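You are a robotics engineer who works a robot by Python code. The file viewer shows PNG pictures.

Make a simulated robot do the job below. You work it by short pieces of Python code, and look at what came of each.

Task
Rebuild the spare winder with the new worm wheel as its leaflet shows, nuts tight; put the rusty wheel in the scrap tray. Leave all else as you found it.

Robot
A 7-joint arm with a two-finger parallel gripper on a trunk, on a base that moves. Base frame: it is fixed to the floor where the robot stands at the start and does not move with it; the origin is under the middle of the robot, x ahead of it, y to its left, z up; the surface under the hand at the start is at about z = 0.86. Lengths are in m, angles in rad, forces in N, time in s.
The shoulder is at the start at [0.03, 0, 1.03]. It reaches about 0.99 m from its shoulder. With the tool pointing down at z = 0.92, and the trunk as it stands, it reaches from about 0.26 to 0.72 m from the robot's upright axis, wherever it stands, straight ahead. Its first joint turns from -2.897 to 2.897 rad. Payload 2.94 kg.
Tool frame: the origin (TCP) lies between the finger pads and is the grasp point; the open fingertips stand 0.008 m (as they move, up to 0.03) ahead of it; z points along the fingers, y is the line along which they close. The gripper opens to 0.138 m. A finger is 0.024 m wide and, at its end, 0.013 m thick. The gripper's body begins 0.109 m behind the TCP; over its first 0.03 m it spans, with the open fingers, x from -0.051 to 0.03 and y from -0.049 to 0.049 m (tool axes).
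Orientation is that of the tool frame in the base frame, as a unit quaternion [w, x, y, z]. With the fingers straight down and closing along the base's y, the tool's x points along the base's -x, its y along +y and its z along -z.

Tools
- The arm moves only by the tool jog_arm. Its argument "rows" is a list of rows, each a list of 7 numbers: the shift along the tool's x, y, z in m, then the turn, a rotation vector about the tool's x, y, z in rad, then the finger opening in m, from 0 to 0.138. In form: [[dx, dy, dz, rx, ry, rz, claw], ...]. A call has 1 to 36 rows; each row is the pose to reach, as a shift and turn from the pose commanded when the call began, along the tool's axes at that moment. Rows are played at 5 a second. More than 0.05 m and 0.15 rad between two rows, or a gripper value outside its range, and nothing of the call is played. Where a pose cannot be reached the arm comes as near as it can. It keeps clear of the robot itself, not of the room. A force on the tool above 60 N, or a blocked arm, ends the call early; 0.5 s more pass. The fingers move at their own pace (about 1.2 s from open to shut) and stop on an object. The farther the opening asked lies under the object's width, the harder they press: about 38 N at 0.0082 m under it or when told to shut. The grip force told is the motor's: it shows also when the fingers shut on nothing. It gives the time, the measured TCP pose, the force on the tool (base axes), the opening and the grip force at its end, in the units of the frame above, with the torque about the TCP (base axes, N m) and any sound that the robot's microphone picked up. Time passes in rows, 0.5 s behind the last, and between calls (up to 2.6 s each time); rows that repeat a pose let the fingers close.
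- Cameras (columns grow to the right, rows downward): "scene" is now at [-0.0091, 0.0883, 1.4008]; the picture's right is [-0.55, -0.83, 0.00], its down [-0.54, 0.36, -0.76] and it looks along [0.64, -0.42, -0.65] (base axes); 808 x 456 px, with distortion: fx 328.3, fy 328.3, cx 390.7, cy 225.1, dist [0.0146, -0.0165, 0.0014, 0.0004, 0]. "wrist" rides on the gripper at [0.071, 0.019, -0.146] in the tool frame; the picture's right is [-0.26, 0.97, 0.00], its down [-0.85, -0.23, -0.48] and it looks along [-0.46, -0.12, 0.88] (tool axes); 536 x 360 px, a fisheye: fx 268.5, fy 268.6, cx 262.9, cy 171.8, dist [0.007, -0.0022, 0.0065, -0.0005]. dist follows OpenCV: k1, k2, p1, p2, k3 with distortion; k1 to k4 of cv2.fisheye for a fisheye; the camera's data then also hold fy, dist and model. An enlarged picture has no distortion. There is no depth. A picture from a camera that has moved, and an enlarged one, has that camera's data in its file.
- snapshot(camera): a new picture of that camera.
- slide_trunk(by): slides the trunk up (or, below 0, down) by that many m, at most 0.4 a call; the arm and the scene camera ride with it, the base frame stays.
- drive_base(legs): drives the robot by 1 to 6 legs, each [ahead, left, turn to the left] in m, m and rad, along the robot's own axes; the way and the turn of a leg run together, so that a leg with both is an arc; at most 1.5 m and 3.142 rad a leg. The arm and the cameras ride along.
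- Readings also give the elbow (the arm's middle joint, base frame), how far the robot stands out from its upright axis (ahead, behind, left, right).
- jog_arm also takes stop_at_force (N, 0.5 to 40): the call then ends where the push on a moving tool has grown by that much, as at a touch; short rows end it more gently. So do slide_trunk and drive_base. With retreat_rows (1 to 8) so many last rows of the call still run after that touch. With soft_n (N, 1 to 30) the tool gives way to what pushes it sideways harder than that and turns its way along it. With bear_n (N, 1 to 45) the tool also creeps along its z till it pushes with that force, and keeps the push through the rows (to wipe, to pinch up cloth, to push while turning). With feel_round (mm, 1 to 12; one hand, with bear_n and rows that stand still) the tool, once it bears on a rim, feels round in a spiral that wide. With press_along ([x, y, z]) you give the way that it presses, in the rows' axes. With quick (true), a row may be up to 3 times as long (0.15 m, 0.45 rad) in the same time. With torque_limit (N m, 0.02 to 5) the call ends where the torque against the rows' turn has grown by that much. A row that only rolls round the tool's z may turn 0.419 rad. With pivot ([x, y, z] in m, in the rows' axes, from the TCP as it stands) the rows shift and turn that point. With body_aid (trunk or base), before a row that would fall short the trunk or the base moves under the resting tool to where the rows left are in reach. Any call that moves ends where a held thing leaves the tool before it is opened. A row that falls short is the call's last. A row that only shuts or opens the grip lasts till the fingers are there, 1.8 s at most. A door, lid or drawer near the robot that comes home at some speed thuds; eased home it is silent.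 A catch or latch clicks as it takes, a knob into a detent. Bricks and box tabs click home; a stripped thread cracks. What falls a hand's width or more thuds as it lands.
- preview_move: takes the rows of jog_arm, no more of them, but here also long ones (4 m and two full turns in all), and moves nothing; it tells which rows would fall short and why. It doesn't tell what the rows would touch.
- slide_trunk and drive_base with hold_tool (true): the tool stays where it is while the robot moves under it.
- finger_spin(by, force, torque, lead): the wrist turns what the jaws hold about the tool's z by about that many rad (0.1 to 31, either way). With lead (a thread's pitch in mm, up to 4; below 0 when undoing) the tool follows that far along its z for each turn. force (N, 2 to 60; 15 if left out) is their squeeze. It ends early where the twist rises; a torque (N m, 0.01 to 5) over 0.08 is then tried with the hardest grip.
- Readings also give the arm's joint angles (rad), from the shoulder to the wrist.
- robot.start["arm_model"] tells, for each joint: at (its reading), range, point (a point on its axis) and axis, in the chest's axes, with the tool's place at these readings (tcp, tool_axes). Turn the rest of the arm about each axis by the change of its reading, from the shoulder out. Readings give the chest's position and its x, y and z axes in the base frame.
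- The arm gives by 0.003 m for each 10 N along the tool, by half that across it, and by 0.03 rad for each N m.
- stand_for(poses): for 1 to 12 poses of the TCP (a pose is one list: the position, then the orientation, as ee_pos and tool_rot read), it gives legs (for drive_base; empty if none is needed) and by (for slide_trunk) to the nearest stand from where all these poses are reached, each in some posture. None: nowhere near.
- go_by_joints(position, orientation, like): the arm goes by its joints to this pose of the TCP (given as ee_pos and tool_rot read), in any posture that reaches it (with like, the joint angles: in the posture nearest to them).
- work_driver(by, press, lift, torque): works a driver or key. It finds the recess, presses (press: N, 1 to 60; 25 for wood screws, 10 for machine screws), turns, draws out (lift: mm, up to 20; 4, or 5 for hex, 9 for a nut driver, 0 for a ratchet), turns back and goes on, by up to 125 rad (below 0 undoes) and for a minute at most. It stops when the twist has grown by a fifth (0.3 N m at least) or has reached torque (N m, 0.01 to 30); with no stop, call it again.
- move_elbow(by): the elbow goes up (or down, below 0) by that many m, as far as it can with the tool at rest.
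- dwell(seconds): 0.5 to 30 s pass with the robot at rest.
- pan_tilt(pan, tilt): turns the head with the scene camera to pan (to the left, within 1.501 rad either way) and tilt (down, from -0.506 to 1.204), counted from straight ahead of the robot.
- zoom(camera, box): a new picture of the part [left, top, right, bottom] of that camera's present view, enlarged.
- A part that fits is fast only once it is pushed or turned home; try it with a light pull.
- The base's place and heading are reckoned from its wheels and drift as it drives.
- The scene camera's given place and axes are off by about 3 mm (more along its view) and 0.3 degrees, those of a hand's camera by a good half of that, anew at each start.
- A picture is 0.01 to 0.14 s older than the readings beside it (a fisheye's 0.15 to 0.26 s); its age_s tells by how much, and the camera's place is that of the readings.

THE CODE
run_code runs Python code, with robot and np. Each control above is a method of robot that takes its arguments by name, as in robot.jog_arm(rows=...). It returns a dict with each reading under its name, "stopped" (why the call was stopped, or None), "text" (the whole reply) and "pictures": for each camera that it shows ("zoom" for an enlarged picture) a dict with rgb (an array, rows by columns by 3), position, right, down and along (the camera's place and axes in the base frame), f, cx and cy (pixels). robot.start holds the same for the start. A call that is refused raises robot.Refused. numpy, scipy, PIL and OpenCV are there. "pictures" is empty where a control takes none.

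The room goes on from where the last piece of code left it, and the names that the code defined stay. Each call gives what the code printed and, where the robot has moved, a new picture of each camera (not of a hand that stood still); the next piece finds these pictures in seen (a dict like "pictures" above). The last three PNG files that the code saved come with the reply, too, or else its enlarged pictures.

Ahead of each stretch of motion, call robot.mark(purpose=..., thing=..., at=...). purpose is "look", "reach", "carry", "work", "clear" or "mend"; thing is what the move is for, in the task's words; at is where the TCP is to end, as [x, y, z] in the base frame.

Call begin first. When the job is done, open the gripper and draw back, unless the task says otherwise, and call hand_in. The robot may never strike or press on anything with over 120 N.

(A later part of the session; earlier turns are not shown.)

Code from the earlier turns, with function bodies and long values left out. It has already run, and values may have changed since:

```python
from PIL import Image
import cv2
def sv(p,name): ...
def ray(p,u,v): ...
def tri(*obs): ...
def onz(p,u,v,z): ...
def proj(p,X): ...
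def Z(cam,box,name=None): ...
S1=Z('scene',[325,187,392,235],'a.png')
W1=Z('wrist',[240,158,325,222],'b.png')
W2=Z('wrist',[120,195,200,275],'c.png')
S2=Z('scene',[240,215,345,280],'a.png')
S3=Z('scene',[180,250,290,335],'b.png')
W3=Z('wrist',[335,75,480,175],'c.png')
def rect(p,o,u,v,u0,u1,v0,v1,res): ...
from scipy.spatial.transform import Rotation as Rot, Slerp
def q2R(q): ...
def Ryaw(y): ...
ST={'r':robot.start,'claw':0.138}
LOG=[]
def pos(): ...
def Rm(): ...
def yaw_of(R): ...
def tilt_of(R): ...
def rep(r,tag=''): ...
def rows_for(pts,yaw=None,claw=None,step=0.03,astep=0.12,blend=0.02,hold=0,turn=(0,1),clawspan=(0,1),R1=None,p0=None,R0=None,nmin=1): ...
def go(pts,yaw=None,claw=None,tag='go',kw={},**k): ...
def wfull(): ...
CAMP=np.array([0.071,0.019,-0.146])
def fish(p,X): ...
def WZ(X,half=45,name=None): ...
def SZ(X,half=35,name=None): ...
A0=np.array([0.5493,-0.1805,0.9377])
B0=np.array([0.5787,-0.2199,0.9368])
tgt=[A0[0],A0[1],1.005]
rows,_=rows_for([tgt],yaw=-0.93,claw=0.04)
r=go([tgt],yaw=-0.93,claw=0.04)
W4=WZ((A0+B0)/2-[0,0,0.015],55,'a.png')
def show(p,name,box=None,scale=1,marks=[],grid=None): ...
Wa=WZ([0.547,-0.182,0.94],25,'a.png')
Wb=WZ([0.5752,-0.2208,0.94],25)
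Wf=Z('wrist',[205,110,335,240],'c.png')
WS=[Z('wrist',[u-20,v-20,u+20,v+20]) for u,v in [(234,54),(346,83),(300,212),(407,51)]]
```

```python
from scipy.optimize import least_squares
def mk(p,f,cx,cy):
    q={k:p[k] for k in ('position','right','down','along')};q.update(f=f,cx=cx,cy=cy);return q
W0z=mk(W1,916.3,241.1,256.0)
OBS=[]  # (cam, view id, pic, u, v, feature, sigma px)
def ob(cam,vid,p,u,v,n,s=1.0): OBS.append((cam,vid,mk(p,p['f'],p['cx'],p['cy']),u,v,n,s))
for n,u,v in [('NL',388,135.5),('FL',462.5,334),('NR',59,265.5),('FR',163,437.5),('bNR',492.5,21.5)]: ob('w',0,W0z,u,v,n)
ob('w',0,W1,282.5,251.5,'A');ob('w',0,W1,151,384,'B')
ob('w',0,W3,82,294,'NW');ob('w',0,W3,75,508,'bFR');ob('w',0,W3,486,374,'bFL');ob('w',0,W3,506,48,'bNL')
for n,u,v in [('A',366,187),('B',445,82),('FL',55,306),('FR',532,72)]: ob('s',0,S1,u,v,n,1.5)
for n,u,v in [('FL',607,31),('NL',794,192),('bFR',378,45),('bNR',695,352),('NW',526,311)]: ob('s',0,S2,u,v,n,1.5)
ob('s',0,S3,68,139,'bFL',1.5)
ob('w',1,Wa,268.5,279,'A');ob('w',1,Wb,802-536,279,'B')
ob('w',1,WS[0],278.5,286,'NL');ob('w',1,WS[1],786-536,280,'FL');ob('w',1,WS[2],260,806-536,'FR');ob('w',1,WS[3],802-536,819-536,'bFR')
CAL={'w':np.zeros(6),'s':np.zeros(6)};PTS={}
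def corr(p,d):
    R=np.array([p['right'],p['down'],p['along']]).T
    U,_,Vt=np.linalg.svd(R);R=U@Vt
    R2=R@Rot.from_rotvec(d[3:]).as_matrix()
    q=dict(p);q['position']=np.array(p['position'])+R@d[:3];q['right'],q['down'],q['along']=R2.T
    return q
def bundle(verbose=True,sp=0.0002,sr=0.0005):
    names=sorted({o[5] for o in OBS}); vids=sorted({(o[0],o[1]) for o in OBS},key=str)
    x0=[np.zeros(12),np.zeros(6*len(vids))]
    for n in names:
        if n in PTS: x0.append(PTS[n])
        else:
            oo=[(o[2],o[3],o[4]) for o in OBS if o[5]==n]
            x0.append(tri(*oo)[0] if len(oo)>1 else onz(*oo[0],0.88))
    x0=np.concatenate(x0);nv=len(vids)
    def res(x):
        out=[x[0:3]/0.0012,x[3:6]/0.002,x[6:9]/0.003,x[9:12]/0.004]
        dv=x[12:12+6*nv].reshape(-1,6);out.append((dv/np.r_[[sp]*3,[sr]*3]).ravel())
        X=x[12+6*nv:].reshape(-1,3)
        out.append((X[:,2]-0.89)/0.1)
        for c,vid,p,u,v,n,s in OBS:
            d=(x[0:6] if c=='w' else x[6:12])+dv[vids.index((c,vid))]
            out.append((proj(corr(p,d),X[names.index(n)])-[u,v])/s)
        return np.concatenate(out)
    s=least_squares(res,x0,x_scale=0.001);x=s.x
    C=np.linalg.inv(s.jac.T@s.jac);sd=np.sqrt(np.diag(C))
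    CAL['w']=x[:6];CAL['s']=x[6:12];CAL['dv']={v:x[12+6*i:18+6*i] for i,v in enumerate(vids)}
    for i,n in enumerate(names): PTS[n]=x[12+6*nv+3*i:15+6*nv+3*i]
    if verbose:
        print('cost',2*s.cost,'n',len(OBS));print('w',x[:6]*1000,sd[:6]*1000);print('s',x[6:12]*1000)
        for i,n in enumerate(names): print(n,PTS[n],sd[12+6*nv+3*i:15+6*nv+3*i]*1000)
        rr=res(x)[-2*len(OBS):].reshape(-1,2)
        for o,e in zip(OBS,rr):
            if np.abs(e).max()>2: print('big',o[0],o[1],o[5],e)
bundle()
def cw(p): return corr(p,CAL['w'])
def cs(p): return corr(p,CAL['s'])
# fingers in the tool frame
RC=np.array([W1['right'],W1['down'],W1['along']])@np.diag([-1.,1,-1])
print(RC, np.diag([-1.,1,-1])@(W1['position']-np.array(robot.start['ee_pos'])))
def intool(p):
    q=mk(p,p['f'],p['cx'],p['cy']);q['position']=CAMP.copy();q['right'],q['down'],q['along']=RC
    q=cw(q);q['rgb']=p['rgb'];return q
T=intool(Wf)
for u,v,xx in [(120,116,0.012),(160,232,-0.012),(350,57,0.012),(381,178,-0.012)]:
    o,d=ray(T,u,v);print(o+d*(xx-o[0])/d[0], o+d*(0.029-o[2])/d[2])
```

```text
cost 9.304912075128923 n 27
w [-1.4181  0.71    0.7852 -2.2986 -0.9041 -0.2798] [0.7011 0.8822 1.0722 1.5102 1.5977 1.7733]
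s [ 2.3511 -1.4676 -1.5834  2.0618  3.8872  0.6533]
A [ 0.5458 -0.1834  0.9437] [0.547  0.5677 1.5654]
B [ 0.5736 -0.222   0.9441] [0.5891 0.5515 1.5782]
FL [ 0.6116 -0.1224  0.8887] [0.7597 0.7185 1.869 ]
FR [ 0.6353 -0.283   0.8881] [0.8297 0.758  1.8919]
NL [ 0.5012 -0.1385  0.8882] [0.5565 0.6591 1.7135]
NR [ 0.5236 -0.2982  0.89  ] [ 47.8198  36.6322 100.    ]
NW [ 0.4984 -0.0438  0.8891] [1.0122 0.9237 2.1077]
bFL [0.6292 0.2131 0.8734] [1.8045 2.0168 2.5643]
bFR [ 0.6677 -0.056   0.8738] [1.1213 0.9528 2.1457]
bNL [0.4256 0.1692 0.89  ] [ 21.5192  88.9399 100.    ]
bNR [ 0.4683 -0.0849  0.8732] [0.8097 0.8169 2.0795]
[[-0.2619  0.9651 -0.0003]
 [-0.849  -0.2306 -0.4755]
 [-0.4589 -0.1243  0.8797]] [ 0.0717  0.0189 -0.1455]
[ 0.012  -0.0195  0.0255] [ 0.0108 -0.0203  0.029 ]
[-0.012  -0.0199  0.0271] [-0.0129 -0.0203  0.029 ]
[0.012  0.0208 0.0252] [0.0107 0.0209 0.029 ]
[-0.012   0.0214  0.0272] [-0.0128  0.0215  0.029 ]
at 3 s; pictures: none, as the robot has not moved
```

```python
tgt=[PTS['A'][0],PTS['A'][1],0.968]
robot.mark(purpose='reach',thing='nut on the lever stud',at=tgt)
r=go([[tgt[0],tgt[1],0.99],tgt],yaw=-2.2,claw=0.032,turn=(0,0.85),hold=1)
def feat_pics(names,half=22,name='a.png',cols=3):
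    ps=[];ims=[]
    for n in names:
        X=PTS[n] if isinstance(n,str) else np.array(n)
        p=WZ(X,half);ps.append(p);m=proj(cw(p),X)
        im=p['rgb'][int(np.clip(m[1]-134,0,268)):,int(np.clip(m[0]-134,0,268)):][:268,:268]
        p['off']=(int(np.clip(m[0]-134,0,268)),int(np.clip(m[1]-134,0,268)))
        ims.append(im);print(n,'pred in tile',m-p['off'])
    while len(ims)%cols: ims.append(np.zeros_like(ims[0]))
    Image.fromarray(np.vstack([np.hstack(ims[i:i+cols]) for i in range(0,len(ims),cols)])).save(name)
    return ps
N2=['A','B','NL','FL','FR','NR']
P2=feat_pics(N2)
W5=WZ(PTS['A']-[0,0,0.01],45,'b.png')
```

```text
go t 6.4 p [ 0.5457 -0.1836  0.9678] yaw -2.1991 tilt [-0.0009 -0.0027] F [0.5, 0.7, -0.1] T [0.03, -0.01, 0.0] op 0.0324 ff 0.0 stop: None
A pred in tile [134.9411 134.2711]
B pred in tile [134.5753 134.0544]
NL pred in tile [134.7607 134.1567]
FL pred in tile [134.4317 134.2602]
FR pred in tile [134.7233 134.7354]
NR pred in tile [134.035  134.7483]
at 6 s; pictures: scene, wrist, a.png, b.png
```

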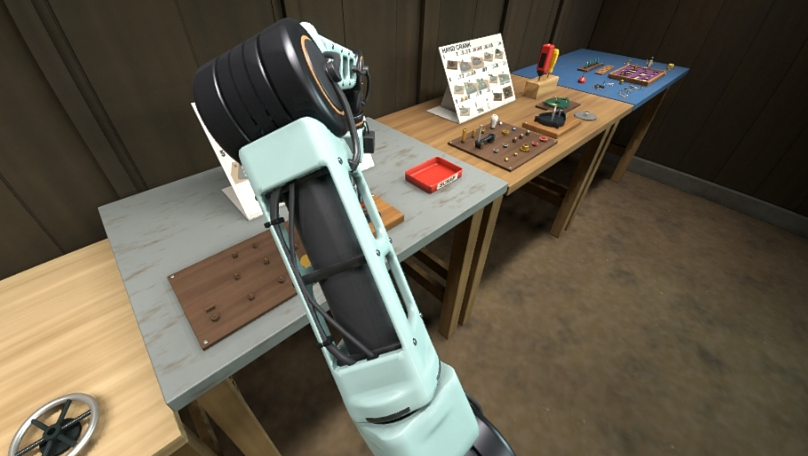

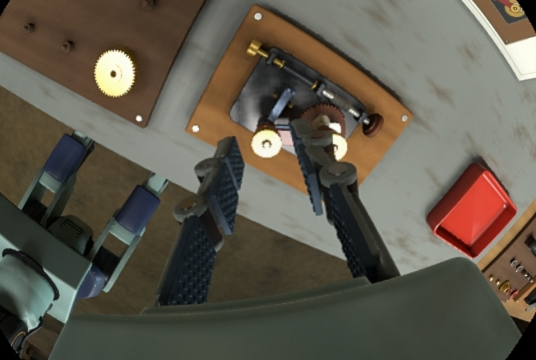

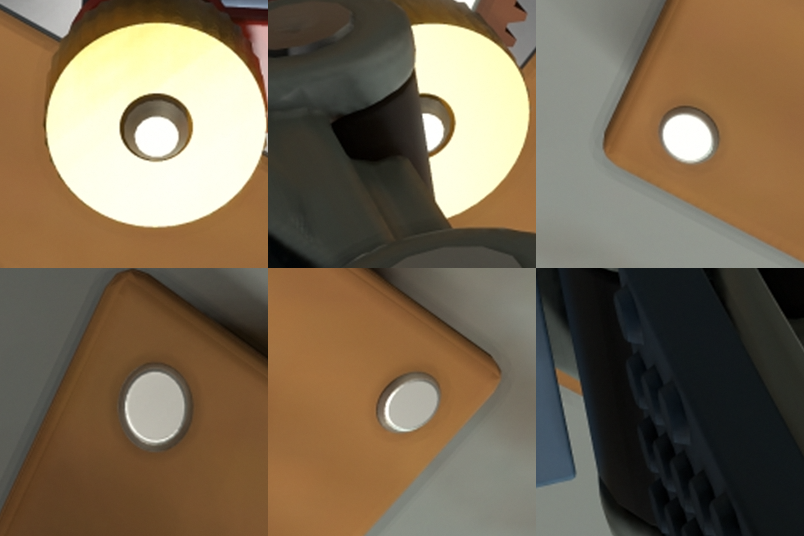

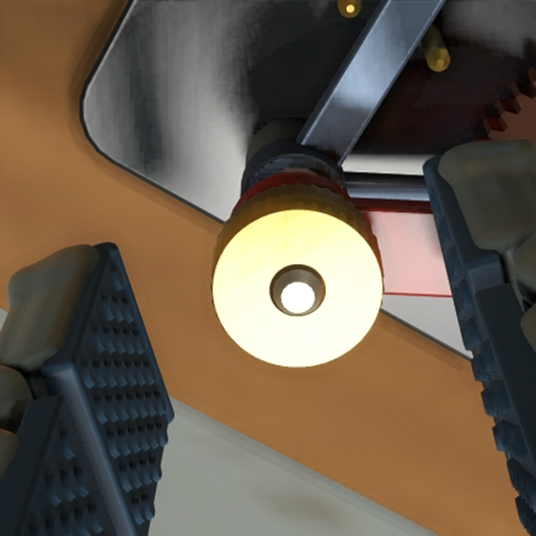

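```python
def addtiles(ps,names,vid,uv,cols=3,s=1.0):
    for i,(p,n,m) in enumerate(zip(ps,names,uv)):
        if m is None: continue
        u=m[0]-268*(i%cols)+p['off'][0];v=m[1]-268*(i//cols)+p['off'][1]
        ob('w',vid,p,u,v,n,s)
addtiles(P2,N2,2,[(156.5,136.5),None,(688,137),(155,407),(411,402),None])
N3=['NW','bNR',[0.5685,-0.0345,0.886]]
P3=feat_pics(N3)
bundle()
```

```text
NW pred in tile [134.915  134.0037]
bNR pred in tile [134.3384 134.3659]
[0.5685, -0.0345, 0.886] pred in tile [134.7606  74.2875]
cost 25.121427643559585 n 31
w [-2.7427  1.8367  1.5118  0.738  -0.2764  0.7958] [0.3884 0.7176 1.0367 1.2103 1.2666 1.597 ]
s [ 3.5478 -2.2966 -1.8221  0.5256  3.9324  0.8964]
A [ 0.5453 -0.1846  0.9433] [0.2406 0.2368 1.4061]
B [ 0.573  -0.2231  0.9437] [0.3279 0.3341 1.4475]
FL [ 0.6113 -0.1235  0.8878] [0.4174 0.3748 1.6219]
FR [ 0.6347 -0.2839  0.8872] [0.489  0.5543 1.6436]
NL [ 0.5007 -0.1396  0.8875] [0.2883 0.305  1.521 ]
NR [ 0.5227 -0.2989  0.89  ] [ 47.3952  36.3997 100.    ]
NW [ 0.4982 -0.0448  0.8883] [0.8852 0.6188 1.9941]
bFL [0.6295 0.2125 0.8725] [1.5955 1.7064 2.3976]
bFR [ 0.6676 -0.0569  0.8729] [0.865  0.6252 1.9796]
bNL [0.4255 0.1684 0.89  ] [ 21.2874  89.1933 100.    ]
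bNR [ 0.4681 -0.0859  0.8724] [0.6625 0.5084 1.9622]
at 6 s; pictures: a.png
```

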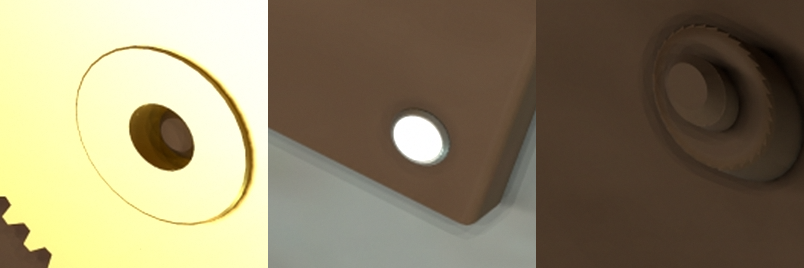

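```python
addtiles(P3,N3,2,[(161,137),(419,140),None])
ob('w',2,P3[2],685.5-536+P3[2]['off'][0],87+P3[2]['off'][1],'pa');ob('w',0,W3,99,387,'pa',1.5);ob('s',0,S2,416,204,'pa',2)
bundle()
T=intool(Wf)
for u,v,xx in [(120,116,0.012),(160,232,-0.012),(350,57,0.012),(381,178,-0.012)]:
    o,d=ray(T,u,v);print(o+d*(xx-o[0])/d[0], o+d*(0.029-o[2])/d[2])
T=intool(W5)
for u,v,xx in [(113,243,0.012),(174,410,-0.012),(424,161,0.012)]:
    o,d=ray(T,u,v);print(o+d*(xx-o[0])/d[0], o+d*(0.029-o[2])/d[2])
o,d=ray(T,297,298);print('stud top',o+d*(0.9678-PTS['A'][2]-o[2])/d[2])
F1=Z('wrist',[215,125,255,185]);F2=Z('wrist',[275,110,315,170])
Image.fromarray(np.hstack([F1['rgb'],F2['rgb']])).save('a.png')
```

```text
cost 37.73003442332218 n 36
w [-2.7614  1.8385  1.4746  0.4515 -0.1726  1.1013] [0.369  0.7122 1.0339 1.2    1.1623 1.5888]
s [ 3.9955 -2.4781 -1.2864  0.6211  3.3285  0.7348]
A [ 0.5453 -0.1846  0.9435] [0.2398 0.2355 1.3652]
B [ 0.573 -0.223  0.944] [0.323  0.3243 1.3997]
FL [ 0.6113 -0.1236  0.8881] [0.4012 0.3653 1.5352]
FR [ 0.6346 -0.2837  0.8876] [0.4756 0.5307 1.5808]
NL [ 0.5007 -0.1396  0.8878] [0.2756 0.2973 1.4706]
NR [ 0.5228 -0.2989  0.89  ] [ 47.4288  36.3949 100.    ]
NW [ 0.4983 -0.0452  0.8883] [0.4026 0.5361 1.4598]
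bFL [0.6294 0.2123 0.8728] [1.5111 1.5515 2.1487]
bFR [ 0.6676 -0.057   0.8732] [0.8339 0.5969 1.8737]
bNL [0.4257 0.1686 0.89  ] [ 21.3414  89.2259 100.    ]
bNR [ 0.4679 -0.0861  0.8731] [0.3763 0.4233 1.4683]
pa [ 0.5671 -0.0349  0.8847] [0.417  0.6224 1.575 ]
big w 0 pa [3.0823 0.9236]
[ 0.012  -0.0206  0.0243] [ 0.0104 -0.0216  0.029 ]
[-0.012  -0.021   0.0264] [-0.0132 -0.0216  0.029 ]
[0.012  0.0194 0.0238] [0.0102 0.0195 0.029 ]
[-0.012   0.02    0.0264] [-0.0132  0.0201  0.029 ]
[ 0.012  -0.0196  0.0253] [ 0.0108 -0.0203  0.029 ]
[-0.012  -0.0196  0.0276] [-0.0127 -0.0198  0.029 ]
[0.012  0.0179 0.0256] [0.0109 0.0179 0.029 ]
stud top [-0.     -0.0004  0.0243]
at 6 s; pictures: a.png
```

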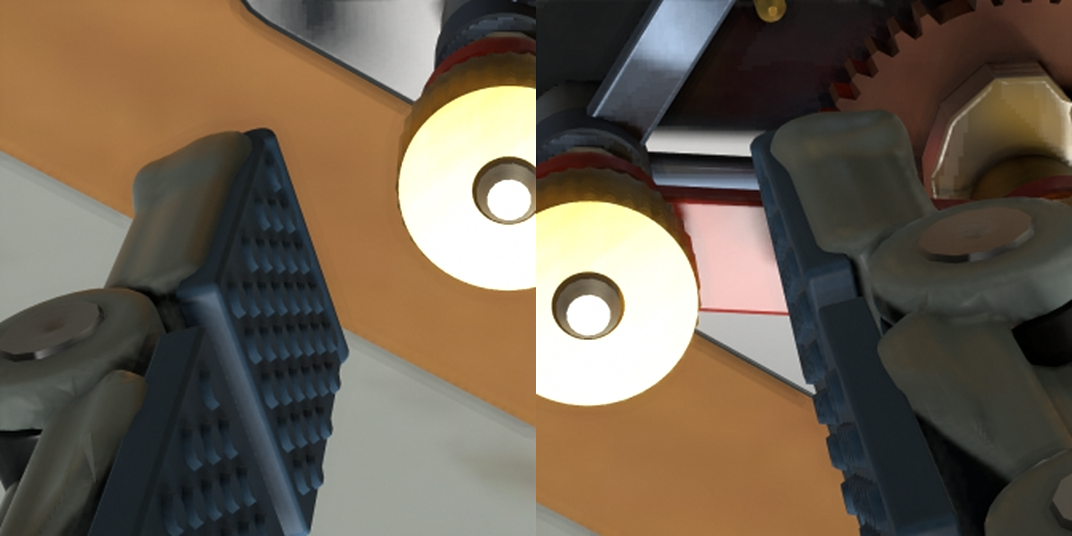

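```python
def tx(T,u,v,xx):
    o,d=ray(T,u,v);return o+d*(xx-o[0])/d[0]
T=intool(Wf)
for u,v,xx in [(120,116,0.012),(85,205,0.012),(137,330,-0.012),(160,232,-0.012),(350,57,0.012),(379,125,0.012)]: print(tx(T,u,v,xx))
T=intool(W5);print()
for u,v,xx in [(113,243,0.012),(72,368,0.012),(424,161,0.012),(465,268,0.012)]: print(tx(T,u,v,xx))
Wf2=Z('wrist',[205,110,335,240])
Image.fromarray(np.hstack([Wf['rgb'],Wf2['rgb']])).save('a.png')
print(Wf['f'],Wf['cx'],Wf['cy'],Wf2['f'],Wf2['cx'],Wf2['cy'],W5['f'],W5['cx'],W5['cy'])
```

```text
[ 0.012  -0.0206  0.0243]
[ 0.012  -0.0223 -0.0096]
[-0.012  -0.0226 -0.0061]
[-0.012  -0.021   0.0264]
[0.012  0.0194 0.0238]
[ 0.012   0.0205 -0.0074]

[ 0.012  -0.0196  0.0253]
[ 0.012  -0.0205 -0.0084]
[0.012  0.0179 0.0256]
[ 0.012   0.0189 -0.0081]
1060.3 237.6 254.1 1060.3 237.6 254.1 1542.3 275.2 449.1
at 6 s; pictures: a.png
```

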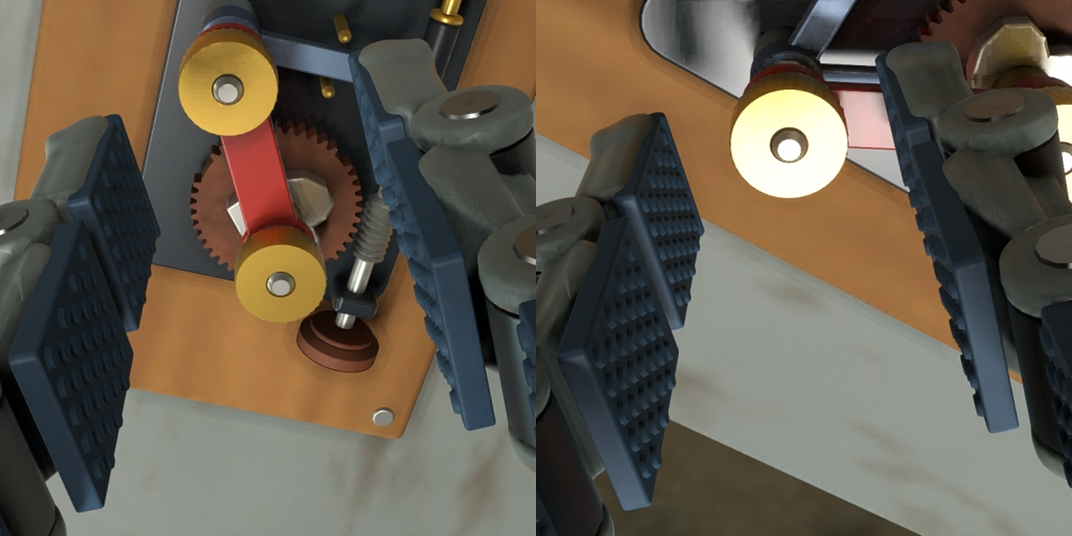

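```python
def circ(p,c,r,z,n=48):
    a=np.linspace(0,2*np.pi,n,endpoint=False)
    return np.array([proj(p,[c[0]+r*np.cos(t),c[1]+r*np.sin(t),z]) for t in a])
Sc=corr(S1,CAL['s']+CAL['dv'][('s',0)]);Sc['rgb']=S1['rgb']
ia=show(Sc,None,[290,150,450,380],4);ib=show(Sc,None,[390,50,550,280],4)
Image.fromarray(np.hstack([ia,ib])).save('a.png')
print(proj(Sc,PTS['A']),proj(Sc,PTS['B']))
def zfront(p,c,r,u,v):
    # height of a point on the cylinder's near side seen at pixel (u,v)
    o,d=ray(p,u,v);e=o[:2]-np.array(c[:2]);a=d[:2]@d[:2];b=2*e@d[:2];cc=e@e-r*r
    t=(-b-np.sqrt(max(b*b-4*a*cc,0)))/(2*a);return o[2]+t*d[2]
print('mm per px',np.linalg.norm(PTS['A']-Sc['position'])/Sc['f']*1000,(PTS['A']-Sc['position'])@Sc['along']/Sc['f']*1000)
```

```text
[366.2419 186.631 ] [445.6396  81.2457]
mm per px 0.2476756064640981 0.24580506826260692
at 6 s; pictures: a.png
```

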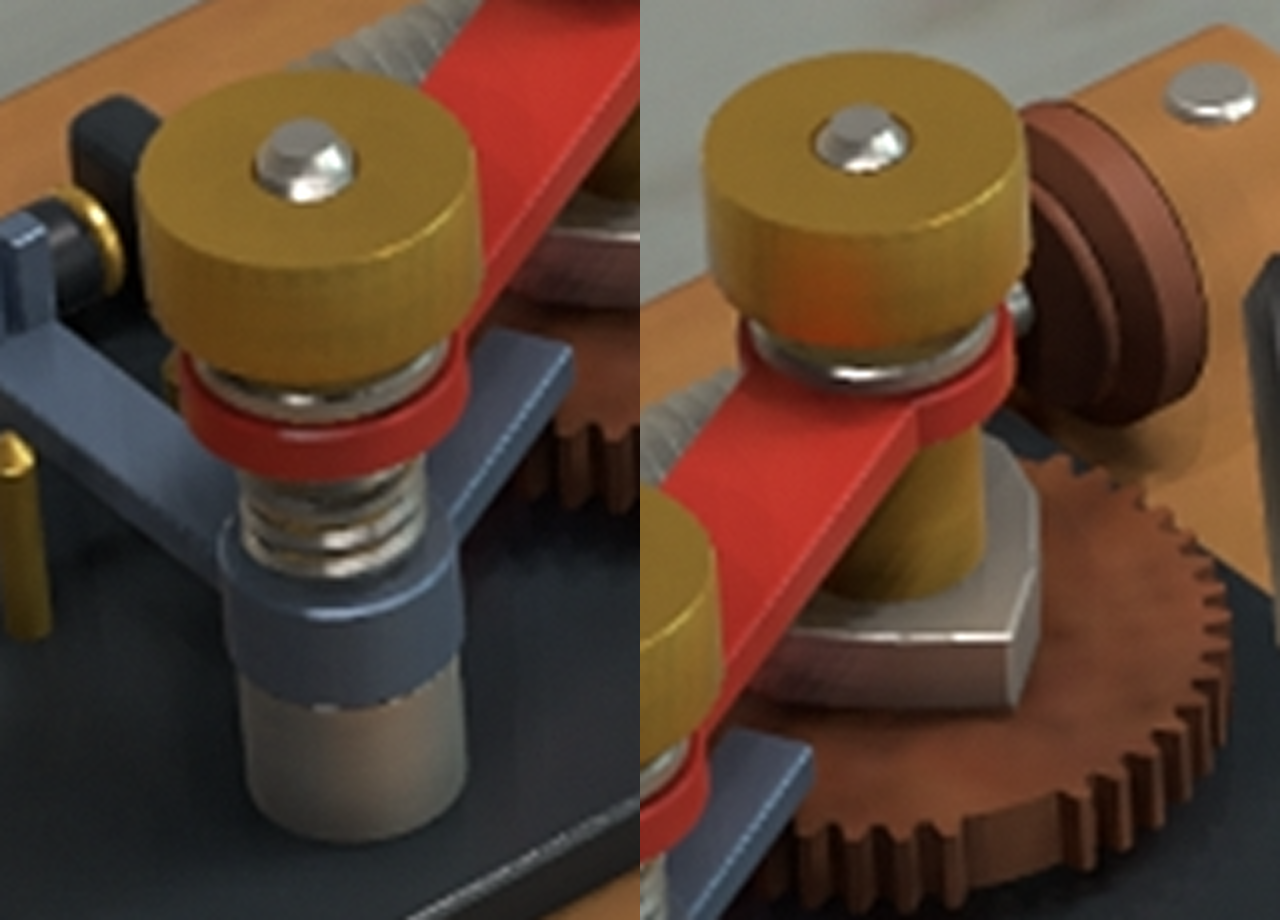

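```python
for n,x,y,r in [('nut top',315,268,10.2),('nut bot',322,385,10.2),('washer top',325,398,8),('washer bot',326,421,8),('link top',327,432,8.8),('link bot',330,481,8.8),('spring bot',338,578,5.7),('hub top',342,615,7.5),('hub bot',348,708,7.5),('plate',357,840,7)]:
    print(n,round(zfront(Sc,PTS['A'],r/1000,290+(x+.5)/4-.5,150+(y+.5)/4-.5),4))
for n,x,y,r in [('nut top',868,235,10.2),('nut bot',872,347,10.2),('washer top',875,370,8),('washer bot',876,392,8),('sleeve bot',900,598,5.5),('wheel top',915,840,22),('wheel bot',918,897,22)]:
    print('B',n,round(zfront(Sc,PTS['B'],r/1000,390+(x-640+.5)/4-.5,50+(y+.5)/4-.5),4))
```

```text
nut top 0.9419
nut bot 0.9329
washer top 0.9302
washer bot 0.9284
link top 0.9282
link bot 0.9243
spring bot 0.9141
hub top 0.9126
hub bot 0.905
plate 0.8938
B nut top 0.9427
B nut bot 0.9339
B washer top 0.9305
B washer bot 0.9288
B sleeve bot 0.9102
B wheel top 0.903
B wheel bot 0.8982
at 6 s; pictures: none, as the robot has not moved
```

```python
def rows_for(pts,yaw=None,claw=None,step=0.03,astep=0.12,blend=0.02,hold=0,turn=(0,1),clawat=0,R1=None,p0=None,R0=None,nmin=1):
    p0=pos() if p0 is None else p0; R0=Rm() if R0 is None else R0
    P=[p0]+[np.array(p,float) for p in pts]
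    Q=[P[0]]
    for i in range(1,len(P)-1):
        a=P[i]-P[i-1];b=P[i+1]-P[i];la=np.linalg.norm(a);lb=np.linalg.norm(b)
        d=min(blend,la*0.5,lb*0.5)
        if d<1e-5: Q.append(P[i]);continue
        s=P[i]-a/la*d;e=P[i]+b/lb*d
        for t in np.linspace(0,1,9): Q.append((1-t)**2*s+2*t*(1-t)*P[i]+t*t*e)
    Q.append(P[-1]);Q=np.array(Q)
    s=np.r_[0,np.cumsum(np.linalg.norm(np.diff(Q,axis=0),axis=1)+1e-9)];Ltot=s[-1]
    if R1 is None: R1=R0 if yaw is None else Ryaw(yaw)
    rv=Rot.from_matrix(R0.T@R1).as_rotvec();ang=np.linalg.norm(rv)
    n=int(max(nmin,np.ceil(1.3*Ltot/step),np.ceil(1.3*ang/astep/(turn[1]-turn[0]))))
    c0=ST['claw'];c1=c0 if claw is None else claw
    while True:
        rows=[]
        for k in range(1,n+1):
            t=k/n; e=0.45*t+0.55*(3*t*t-2*t**3)
            p=np.array([np.interp(e*Ltot,s,Q[:,j]) for j in range(3)])
            w=np.clip((e-turn[0])/(turn[1]-turn[0]),0,1)
            rows.append(list(R0.T@(p-p0))+list(rv*w)+[c1 if e>=clawat-1e-9 else c0])
        A=np.array([[0]*7]+rows)
        if np.linalg.norm(np.diff(A[:,:3],axis=0),axis=1).max()<0.049 and np.linalg.norm(np.diff(A[:,3:6],axis=0),axis=1).max()<0.148: break
        n+=1
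    rows+= [rows[-1]]*hold
    return [[float(x) for x in r] for r in rows],c1
tgt=[PTS['A'][0],PTS['A'][1],0.961]
robot.mark(purpose='reach',thing='nut on the lever stud',at=tgt)
r=go([tgt],yaw=-2.2,nmin=2,hold=1)
W6=WZ(PTS['A']-[0,0,0.005],45,'a.png')
T=intool(W6)
for u,v,xx in [(113,243,0.012)]: pass
print(proj(cw(W6),PTS['A']))
```

```text
go t 7.1 p [ 0.5447 -0.1843  0.9606] yaw -2.1991 tilt [0.008  0.0063] F [0.4, 0.0, 0.1] T [0.03, 0.02, -0.01] op 0.0324 ff 0.0 stop: None
[292.0592 273.9307]
at 7 s; pictures: scene, wrist, a.png
```

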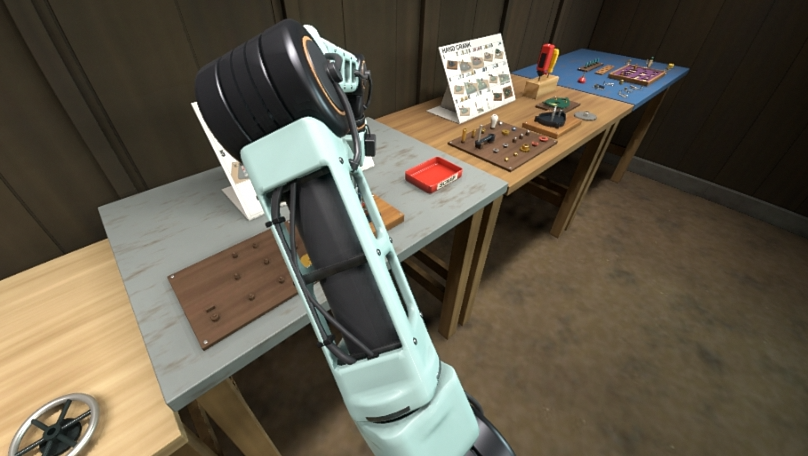

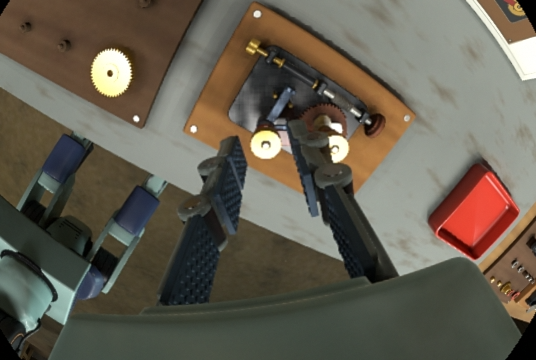

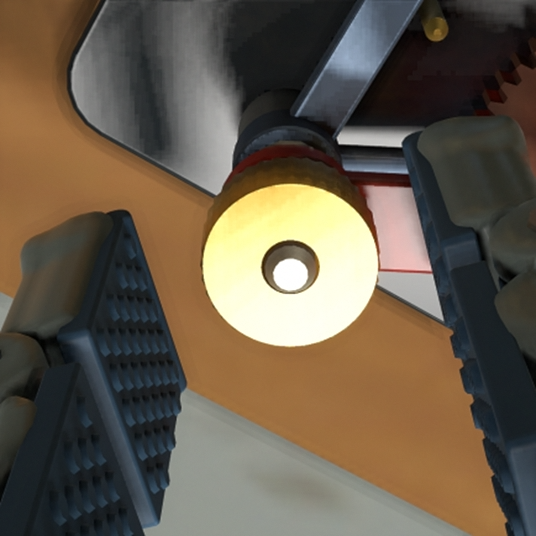

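```python
ob('w',3,W6,290,273,'A')
robot.mark(purpose='work',thing='nut on the lever stud',at=list(pos()+[0,0,0.002]))
r=robot.finger_spin(by=-12.6,lead=-1,torque=1.0,force=15); rep(r,'spin'); print(r['text'])
W7=WZ(PTS['A']-[0,0,0.005],45,'a.png')
```

```text
spin t 53.5 p [ 0.5465 -0.1843  0.9628] yaw 0.9828 tilt [0.0023 0.0126] F [-0.4, -0.3, 0.7] T [-0.02, -0.04, -0.02] op 0.0315 ff 0.0 stop: None
time_s: 53.5
ee_pos: [0.5465, -0.1843, 0.9628]
tool_rot: [0.004, -0.472, 0.882, 0.005]
force: [-0.4, -0.3, 0.7]
mean force: [-0.16, -0.11, -0.17]
ft_torque: [-0.02, -0.04, -0.02]
opening: 0.0315
finger_force: 0.0
joint angles: [0.38, 0.522, 0.049, 1.407, -0.014, 1.215, -1.316]
elbow: [0.2253, -0.0781, 1.3258]
trunk travel left (down, up): [-0.25, 0.203]
robot x, y, heading: [-0.0006, 0.001, -0.007]
stands out: [0.602, 0.283, 0.283, 0.283]
chest position: [-0.0005, 0.0012, 1.0309]
chest axes: [[1.0, 0.0, 0.0], [0.0, 1.0, 0.0], [0.0, 0.0, 1.0]]
head pan, tilt: [-0.583, 0.702]
fingers rolled: -12.601
strokes: 5
at 54 s; pictures: scene, wrist, a.png
```

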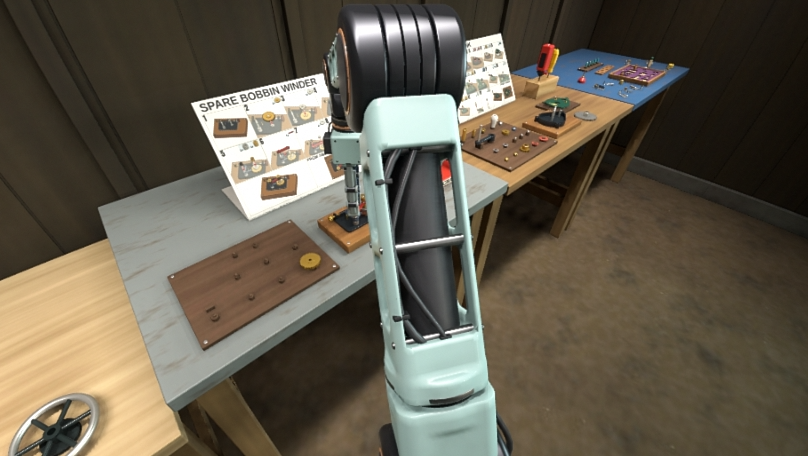

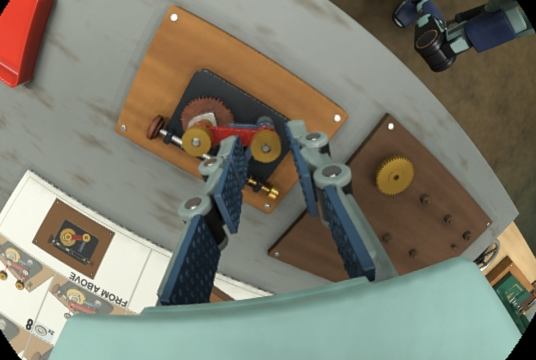

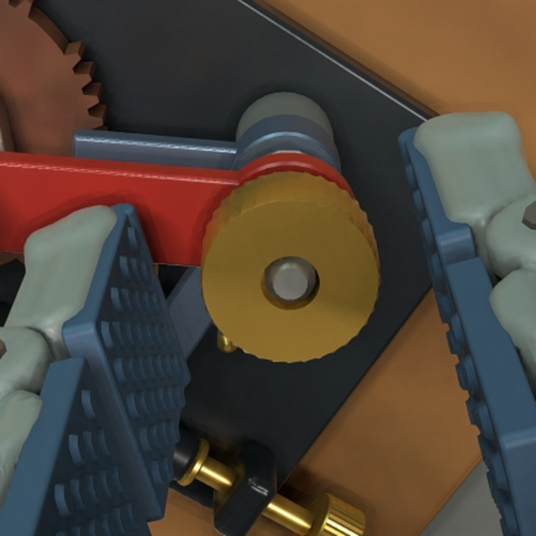

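```python
S5=SZ(PTS['A']-[0,0,0.005],22,'b.png')
N4=['A','NL','FL','FR','NR','NW','bNR','bFR','bNL']
P4=feat_pics(N4)
Z('wrist',[10,270,110,355],'c.png');
```

```text
A pred in tile [134.8419 134.6338]
NL pred in tile [134.6367 134.9796]
FL pred in tile [134.7671 134.1871]
FR pred in tile [134.6793 134.1237]
NR pred in tile [134.3506 134.5084]
NW pred in tile [134.418  134.6601]
bNR pred in tile [134.7518 134.907 ]
bFR pred in tile [134.3811 134.8483]
bNL pred in tile [134.1613 134.9561]
at 54 s; pictures: b.png, a.png, c.png
```

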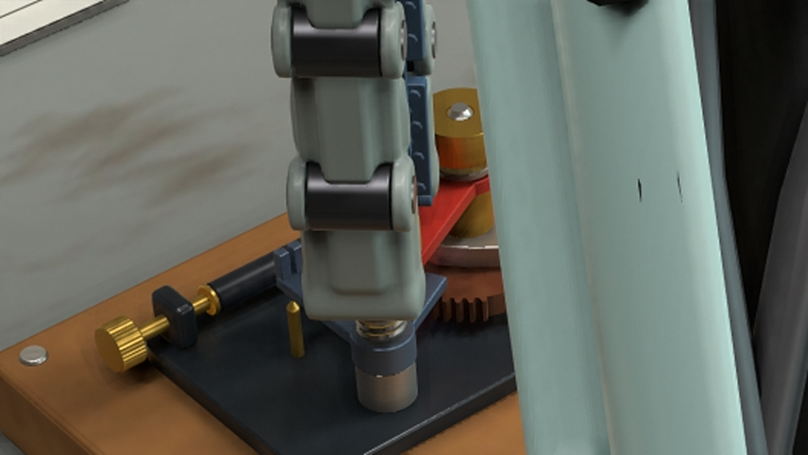

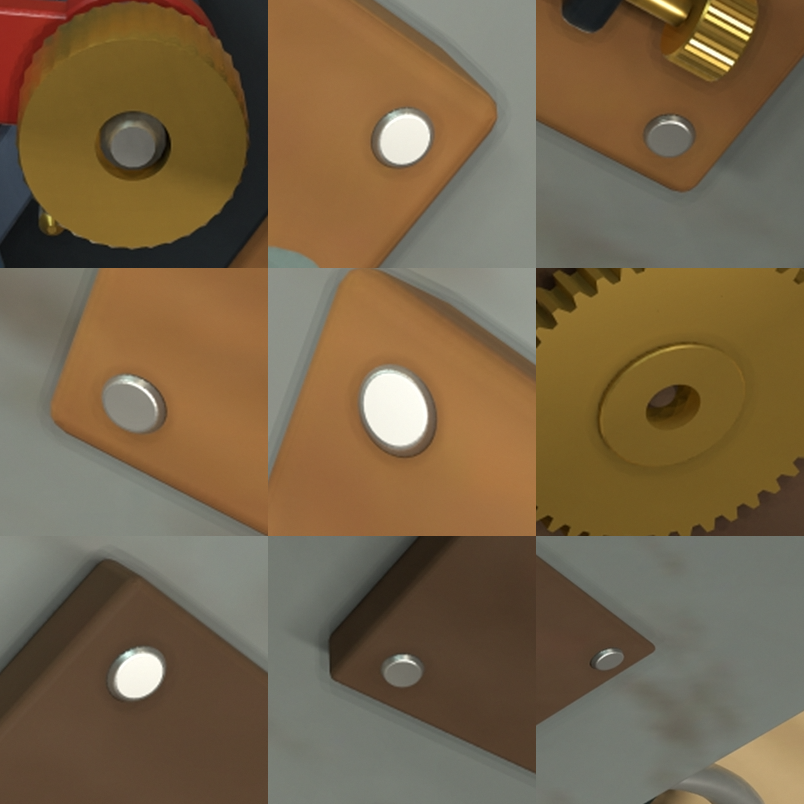

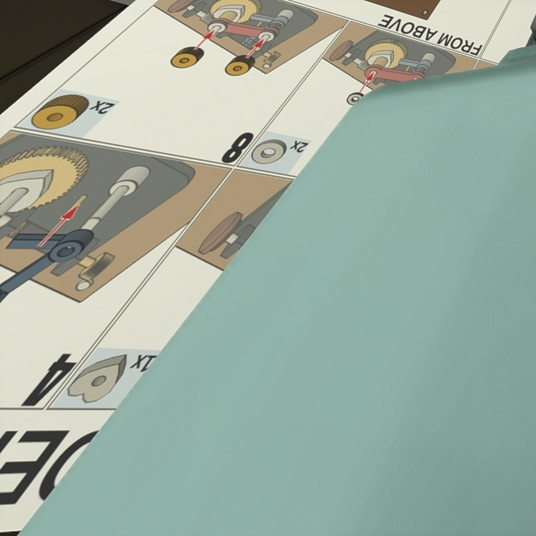

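```python
addtiles(P4,N4,4,[(133.5,145.5),(404.5,138),(670,137),(131.5,404),(395.5,408.5),(672.5,407),(139,674),(402,672),(610,660)])
ob('s',4,S5,459,109,'B',1.5);ob('s',4,S5,33,353,'FL',1.5)
for n,p,u,v in [('pb',S2,137,195),('pc',S2,215,308),('pc',S3,565,49),('pd',S3,397,15),('pe',S3,409,130),('pf',S3,648,148),('pg',S3,485,238),('ph',S3,292,346)]: ob('s',0,p,u,v,n,2)
for n,u,v in [('pf',197,244),('pg',317,198),('pe',325,307),('ph',454,145)]: ob('w',0,W3,u,v,n,1.5)
PTS.pop('NR');PTS.pop('bNL')
bundle()
for n in ('pb','pc','pd'):
    o=[o for o in OBS if o[5]==n][0];PTS[n]=onz(cs(o[2]),o[3],o[4],0.885)
N5=['pa','pb','pc','pd','pe','pf','pg','ph','bFL']
P5=feat_pics(N5)
```

```text
code11:42: RuntimeWarning: invalid value encountered in sqrt
  C=np.linalg.inv(s.jac.T@s.jac);sd=np.sqrt(np.diag(C))
cost 24497.897723787482 n 60
w [0. 0. 0. 0. 0. 0.] [0.2013 0.5646 0.9238 0.8752 0.7985 1.3247]
s [0. 0. 0. 0. 0. 0.]
A [ 0.5453 -0.1846  0.9435] [0.1279 0.1264 1.1756]
B [ 0.573 -0.223  0.944] [0.2386 0.2649 1.2149]
FL [ 0.6113 -0.1236  0.8881] [0.2195 0.2105 1.2827]
FR [ 0.6346 -0.2837  0.8876] [0.2992 0.3078 1.3007]
NL [ 0.5007 -0.1396  0.8878] [0.1706 0.1669 1.2403]
NR [ 0.52   -0.296   0.8937] [0.3471 0.5281 2.0165]
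NW [ 0.4983 -0.0452  0.8883] [0.2712 0.2871 1.2335]
bFL [0.6294 0.2123 0.8728] [1.2535 0.7741 1.79  ]
bFR [ 0.6676 -0.057   0.8732] [0.4348 0.3573 1.3955]
bNL [0.4262 0.1845 0.8747] [0.614  0.9703 1.3593]
bNR [ 0.4679 -0.0861  0.8731] [0.2464 0.2448 1.2453]
pa [ 0.5671 -0.0349  0.8847] [0.2976 0.3837 1.3736]
pb [0.6264 0.046  0.88  ] [122.0387   8.1599 100.    ]
pc [-0.0091  0.0883  1.4008] [nan nan nan]
pd [0.6193 0.0933 0.88  ] [120.6778   1.261  100.    ]
pe [0.5482 0.1044 0.8816] [1.2921 0.7462 1.9322]
pf [0.4888 0.0296 0.8806] [1.1027 0.6412 1.9058]
pg [0.4793 0.0942 0.8815] [1.0106 0.6752 1.7884]
ph [0.4691 0.1629 0.8819] [0.9628 0.7162 1.7088]
big w 0 NL [-7.5904  4.0817]
big w 0 FL [-6.2442  3.2249]
big w 0 NR [-3.307   0.5642]
big w 0 FR [-5.1488  2.7149]
big w 0 bNR [-7.9511  4.4522]
big w 0 A [-13.3155   6.1303]
big w 0 B [-12.4649   5.8693]
big w 0 NW [-6.6749  3.2885]
big w 0 bFR [-4.1397  2.1224]
big w 0 bFL [-6.7013  3.0492]
big s 0 A [17.8574 -8.6423]
big s 0 B [17.7827 -8.6782]
big s 0 FL [16.7315 -7.6089]
big s 0 FR [16.173  -7.0132]
big s 0 FL [12.4089 -5.9217]
big s 0 NL [12.8778 -5.8249]
big s 0 bFR [12.2161 -5.8598]
big s 0 bNR [13.5457 -6.6465]
big s 0 NW [13.6229 -6.4954]
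big s 0 bFL [10.8879 -5.7295]
big w 1 A [-23.6287  18.8347]
big w 1 B [-22.8236  13.9256]
big w 1 NL [-19.7046  21.3535]
big w 1 FL [-25.2477  19.9334]
big w 1 FR [-17.8903   7.6858]
big w 1 bFR [-29.7777  23.184 ]
big w 2 A [-32.3819  21.4341]
big w 2 NL [-22.5712  16.3584]
big w 2 FL [-29.5134  27.6093]
big w 2 FR [-31.2522  20.7933]
big w 2 NW [-19.1188  19.8625]
big w 2 bNR [-18.8578  15.5058]
big w 2 pa [-20.7185  26.6194]
big w 0 pa [-0.4982  2.7961]
big s 0 pa [ 9.3161 -4.5353]
big w 3 A [-22.1953  17.4363]
big w 4 A [-29.6076  10.1257]
big w 4 NL [-29.7143  15.5382]
big w 4 FL [-20.3158   8.3884]
big w 4 FR [-13.6269  14.225 ]
big w 4 NR [13.6673 15.8768]
big w 4 NW [-30.2912  10.004 ]
big w 4 bNR [-32.8799  14.3249]
big w 4 bFR [-18.032   6.337]
big w 4 bNL [-0.7078  5.4633]
big s 4 B [19.8028 -9.3363]
big s 4 FL [18.67   -7.7591]
pa pred in tile [134.119  134.3516]
pb pred in tile [134.23   134.8451]
pc pred in tile [134.9203 134.8588]
pd pred in tile [134.7491 134.8599]
pe pred in tile [134.4047 134.8964]
pf pred in tile [134.1654 134.5192]
pg pred in tile [134.5862 134.8776]
ph pred in tile [134.9627 134.4382]
bFL pred in tile [134.9894 134.9634]
at 54 s; pictures: a.png
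```

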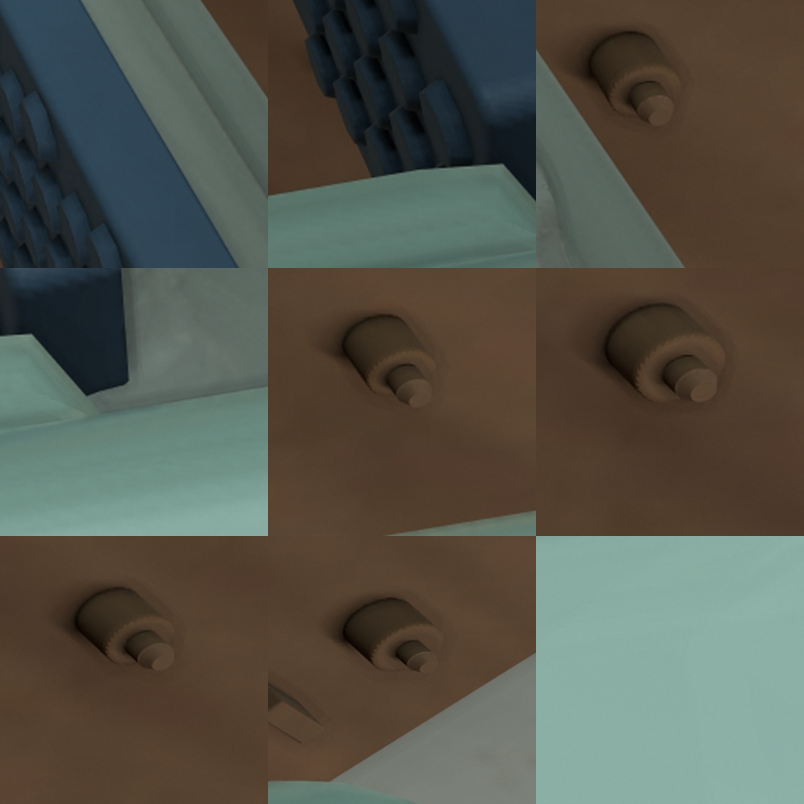

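```python
addtiles(P5,N5,4,[None,None,(658,113),None,(418,395),(700,387),(160,658),(426,663),None],s=1.5)
bundle()
# fingertip height from the scene picture: near finger's lower outer edge, far finger's inner tip corner
Sc5=corr(S5,CAL['s']+CAL['dv'][('s',4)]);Sc5['rgb']=S5['rgb']
R=Rm();p=pos()
mk_=[]
for zt in (0.027,0.030):
    for y,x in [(0.0157+0.013,0.012),(0.0157+0.013,-0.012),(-0.0157,0.012),(-0.0157,-0.012)]:
        mk_.append(proj(Sc5,p+R@[x,y,zt]))
print(np.array(mk_))
show(Sc5,'a.png',[270,150,470,350],4,mk_);
```

```text
cost 64.21602708563968 n 65
w [-2.4744  1.824   1.4147 -0.7131 -0.7295  0.0664] [0.2024 0.6069 1.0064 0.873  0.824  1.383 ]
s [ 3.3833 -4.2151  0.3972 -0.4092  3.8415 -0.2405]
A [ 0.5455 -0.1844  0.9447] [0.1274 0.1261 1.2608]
B [ 0.573  -0.2228  0.9448] [0.2449 0.2678 1.3095]
FL [ 0.6111 -0.1237  0.8891] [0.2582 0.2391 1.3613]
FR [ 0.6345 -0.2835  0.8885] [0.3425 0.3598 1.3795]
NL [ 0.5009 -0.1397  0.8889] [0.1835 0.1883 1.3337]
NR [ 0.5237 -0.299   0.8898] [0.3569 0.5733 2.0828]
NW [ 0.4984 -0.0456  0.8894] [0.2857 0.3893 1.3309]
bFL [0.6286 0.211  0.8742] [1.3325 1.2202 1.8626]
bFR [ 0.6672 -0.0573  0.874 ] [0.5045 0.4294 1.4615]
bNL [0.4291 0.1827 0.8736] [0.6456 1.0206 1.4177]
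bNR [ 0.468  -0.0864  0.8743] [0.2781 0.3098 1.3464]
pa [ 0.567  -0.0354  0.8858] [0.307  0.4778 1.4546]
pb [0.6163 0.0394 0.89  ] [121.6097   8.6923 100.    ]
pc [0.5574 0.0337 0.8852] [0.4537 0.6718 1.4088]
pd [0.6094 0.086  0.89  ] [120.2579   1.0819 100.    ]
pe [0.548  0.0979 0.885 ] [0.5394 0.8671 1.4311]
pf [0.4883 0.0236 0.8851] [0.4139 0.709  1.4049]
pg [0.479  0.0877 0.8851] [0.5115 0.8003 1.3969]
ph [0.469  0.1562 0.8854] [0.6204 0.9121 1.4075]
big w 0 pa [2.8633 0.9668]
[[414.0191 331.6706]
 [304.6728 330.3051]
 [428.9314 211.189 ]
 [324.3604 209.8538]
 [414.6792 342.3248]
 [305.6143 340.9655]
 [429.5261 221.6758]
 [325.2124 220.3464]]
at 54 s; pictures: a.png
```

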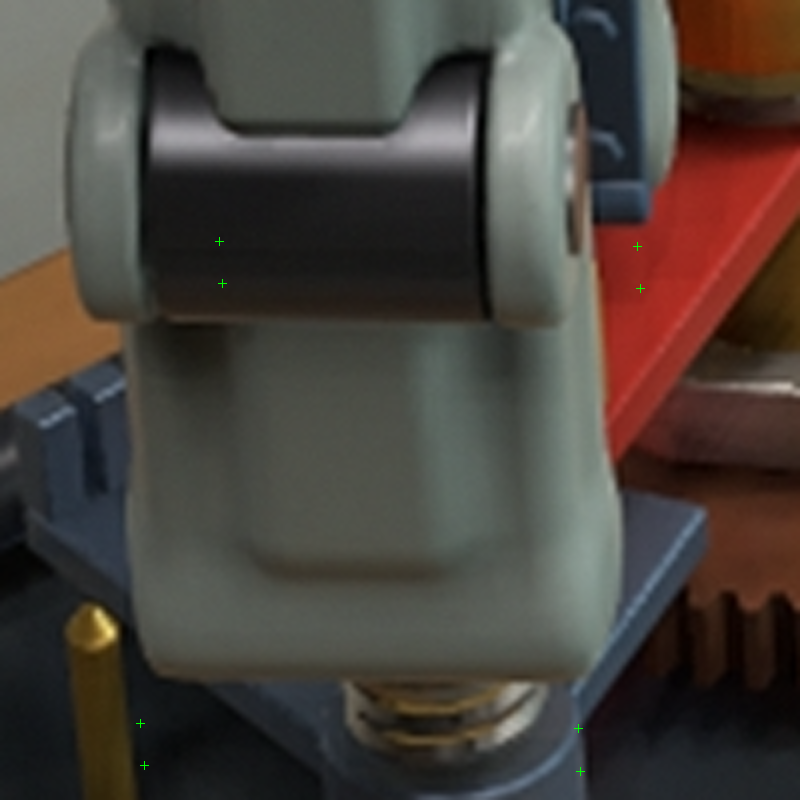

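```python
robot.mark(purpose='work',thing='nut on the lever stud',at=list(pos()+[0,0,0.005]))
r=robot.finger_spin(by=-31,lead=-1,torque=1.0,force=15); rep(r,'spin'); print(r['text'][r['text'].find('head pan'):])
W8=WZ(PTS['A'],45,'a.png')
S6=SZ(PTS['A']-[0,0,0.005],22,'b.png')
```

```text
spin t 107.9 p [ 0.5471 -0.184   0.9716] yaw 2.9152 tilt [-0.0077  0.0029] F [-0.3, 0.1, -1.0] T [0.0, 0.01, 0.03] op 0.0203 ff 37.5 stop: it has come off its thread and is still held
head pan, tilt: [-0.583, 0.702]
fingers rolled: -14.486
strokes: 6
stopped: it has come off its thread and is still held
at 108 s; pictures: scene, wrist, a.png, b.png
```

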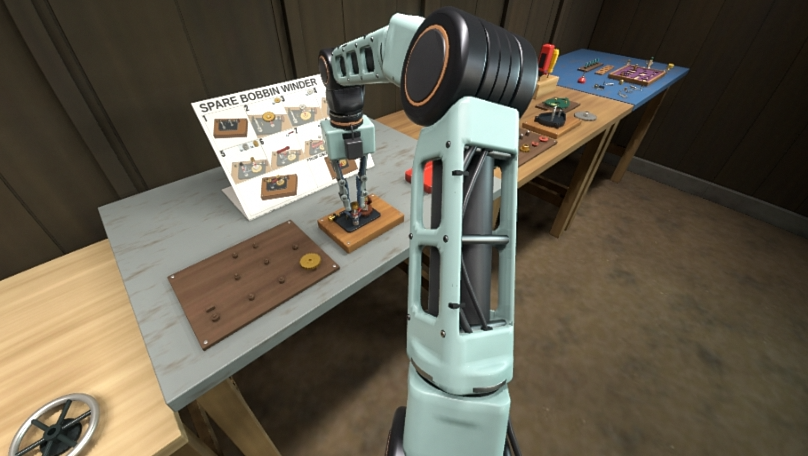

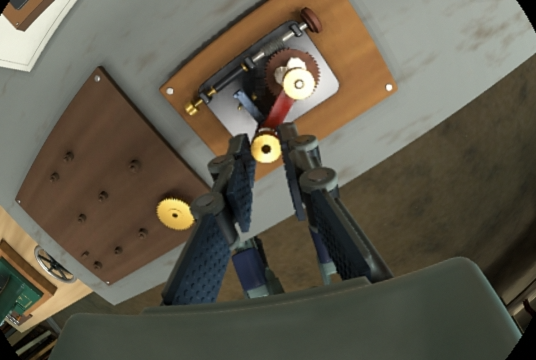

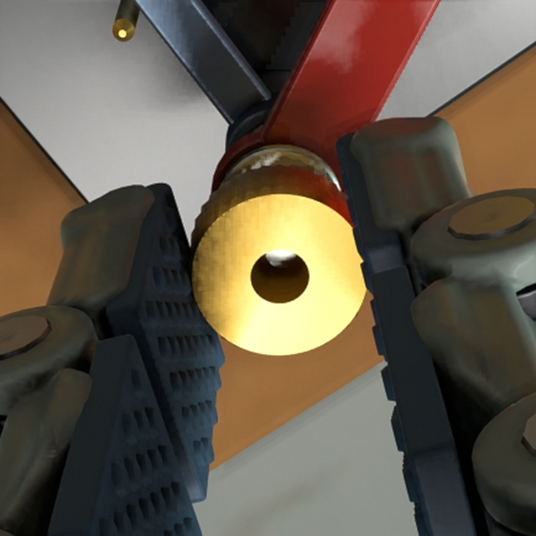

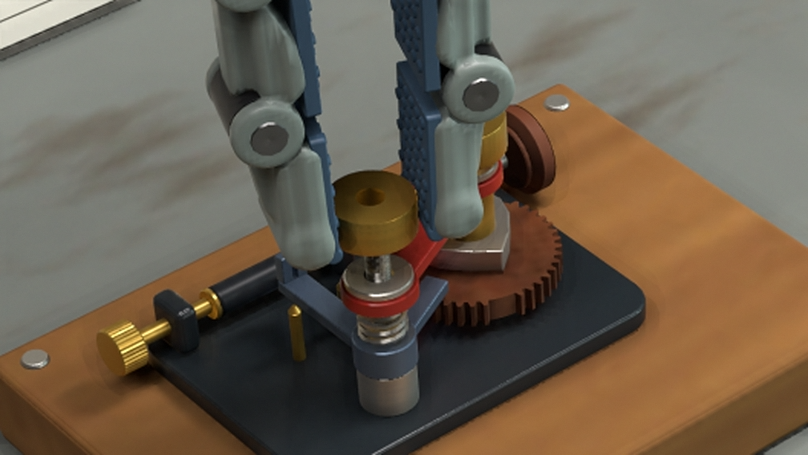

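```python
print(r['joint angles'],r['elbow'])
for n in ('pb','pd'):
    o=[o for o in OBS if o[5]==n][0];PTS[n]=onz(cs(o[2]),o[3],o[4],0.8852)
N6=['B','FL','NR','NW','pa','pb','pc','pd','pe','pf','pg','ph','bFL','bFR','bNL','FR']
P6=feat_pics(N6,cols=4)
```

```text
[0.75, 0.593, 0.63, 1.384, -0.351, 1.283, -3.016] [0.2073, -0.1378, 1.3139]
B pred in tile [134.1104 134.95  ]
FL pred in tile [134.984  134.3453]
NR pred in tile [134.463  134.5031]
NW pred in tile [134.8067 134.5814]
pa pred in tile [134.3774 134.4214]
pb pred in tile [134.6594 134.7089]
pc pred in tile [134.6634 134.761 ]
pd pred in tile [134.1988 134.252 ]
pe pred in tile [134.0613 134.5129]
pf pred in tile [134.3645 134.8635]
pg pred in tile [134.855  134.1822]
ph pred in tile [134.0666 134.9788]
bFL pred in tile [134.3579 134.0452]
bFR pred in tile [134.1239 134.1378]
bNL pred in tile [134.7875 134.7228]
FR pred in tile [ 134.1539 -225.6886]
at 108 s; pictures: a.png
```

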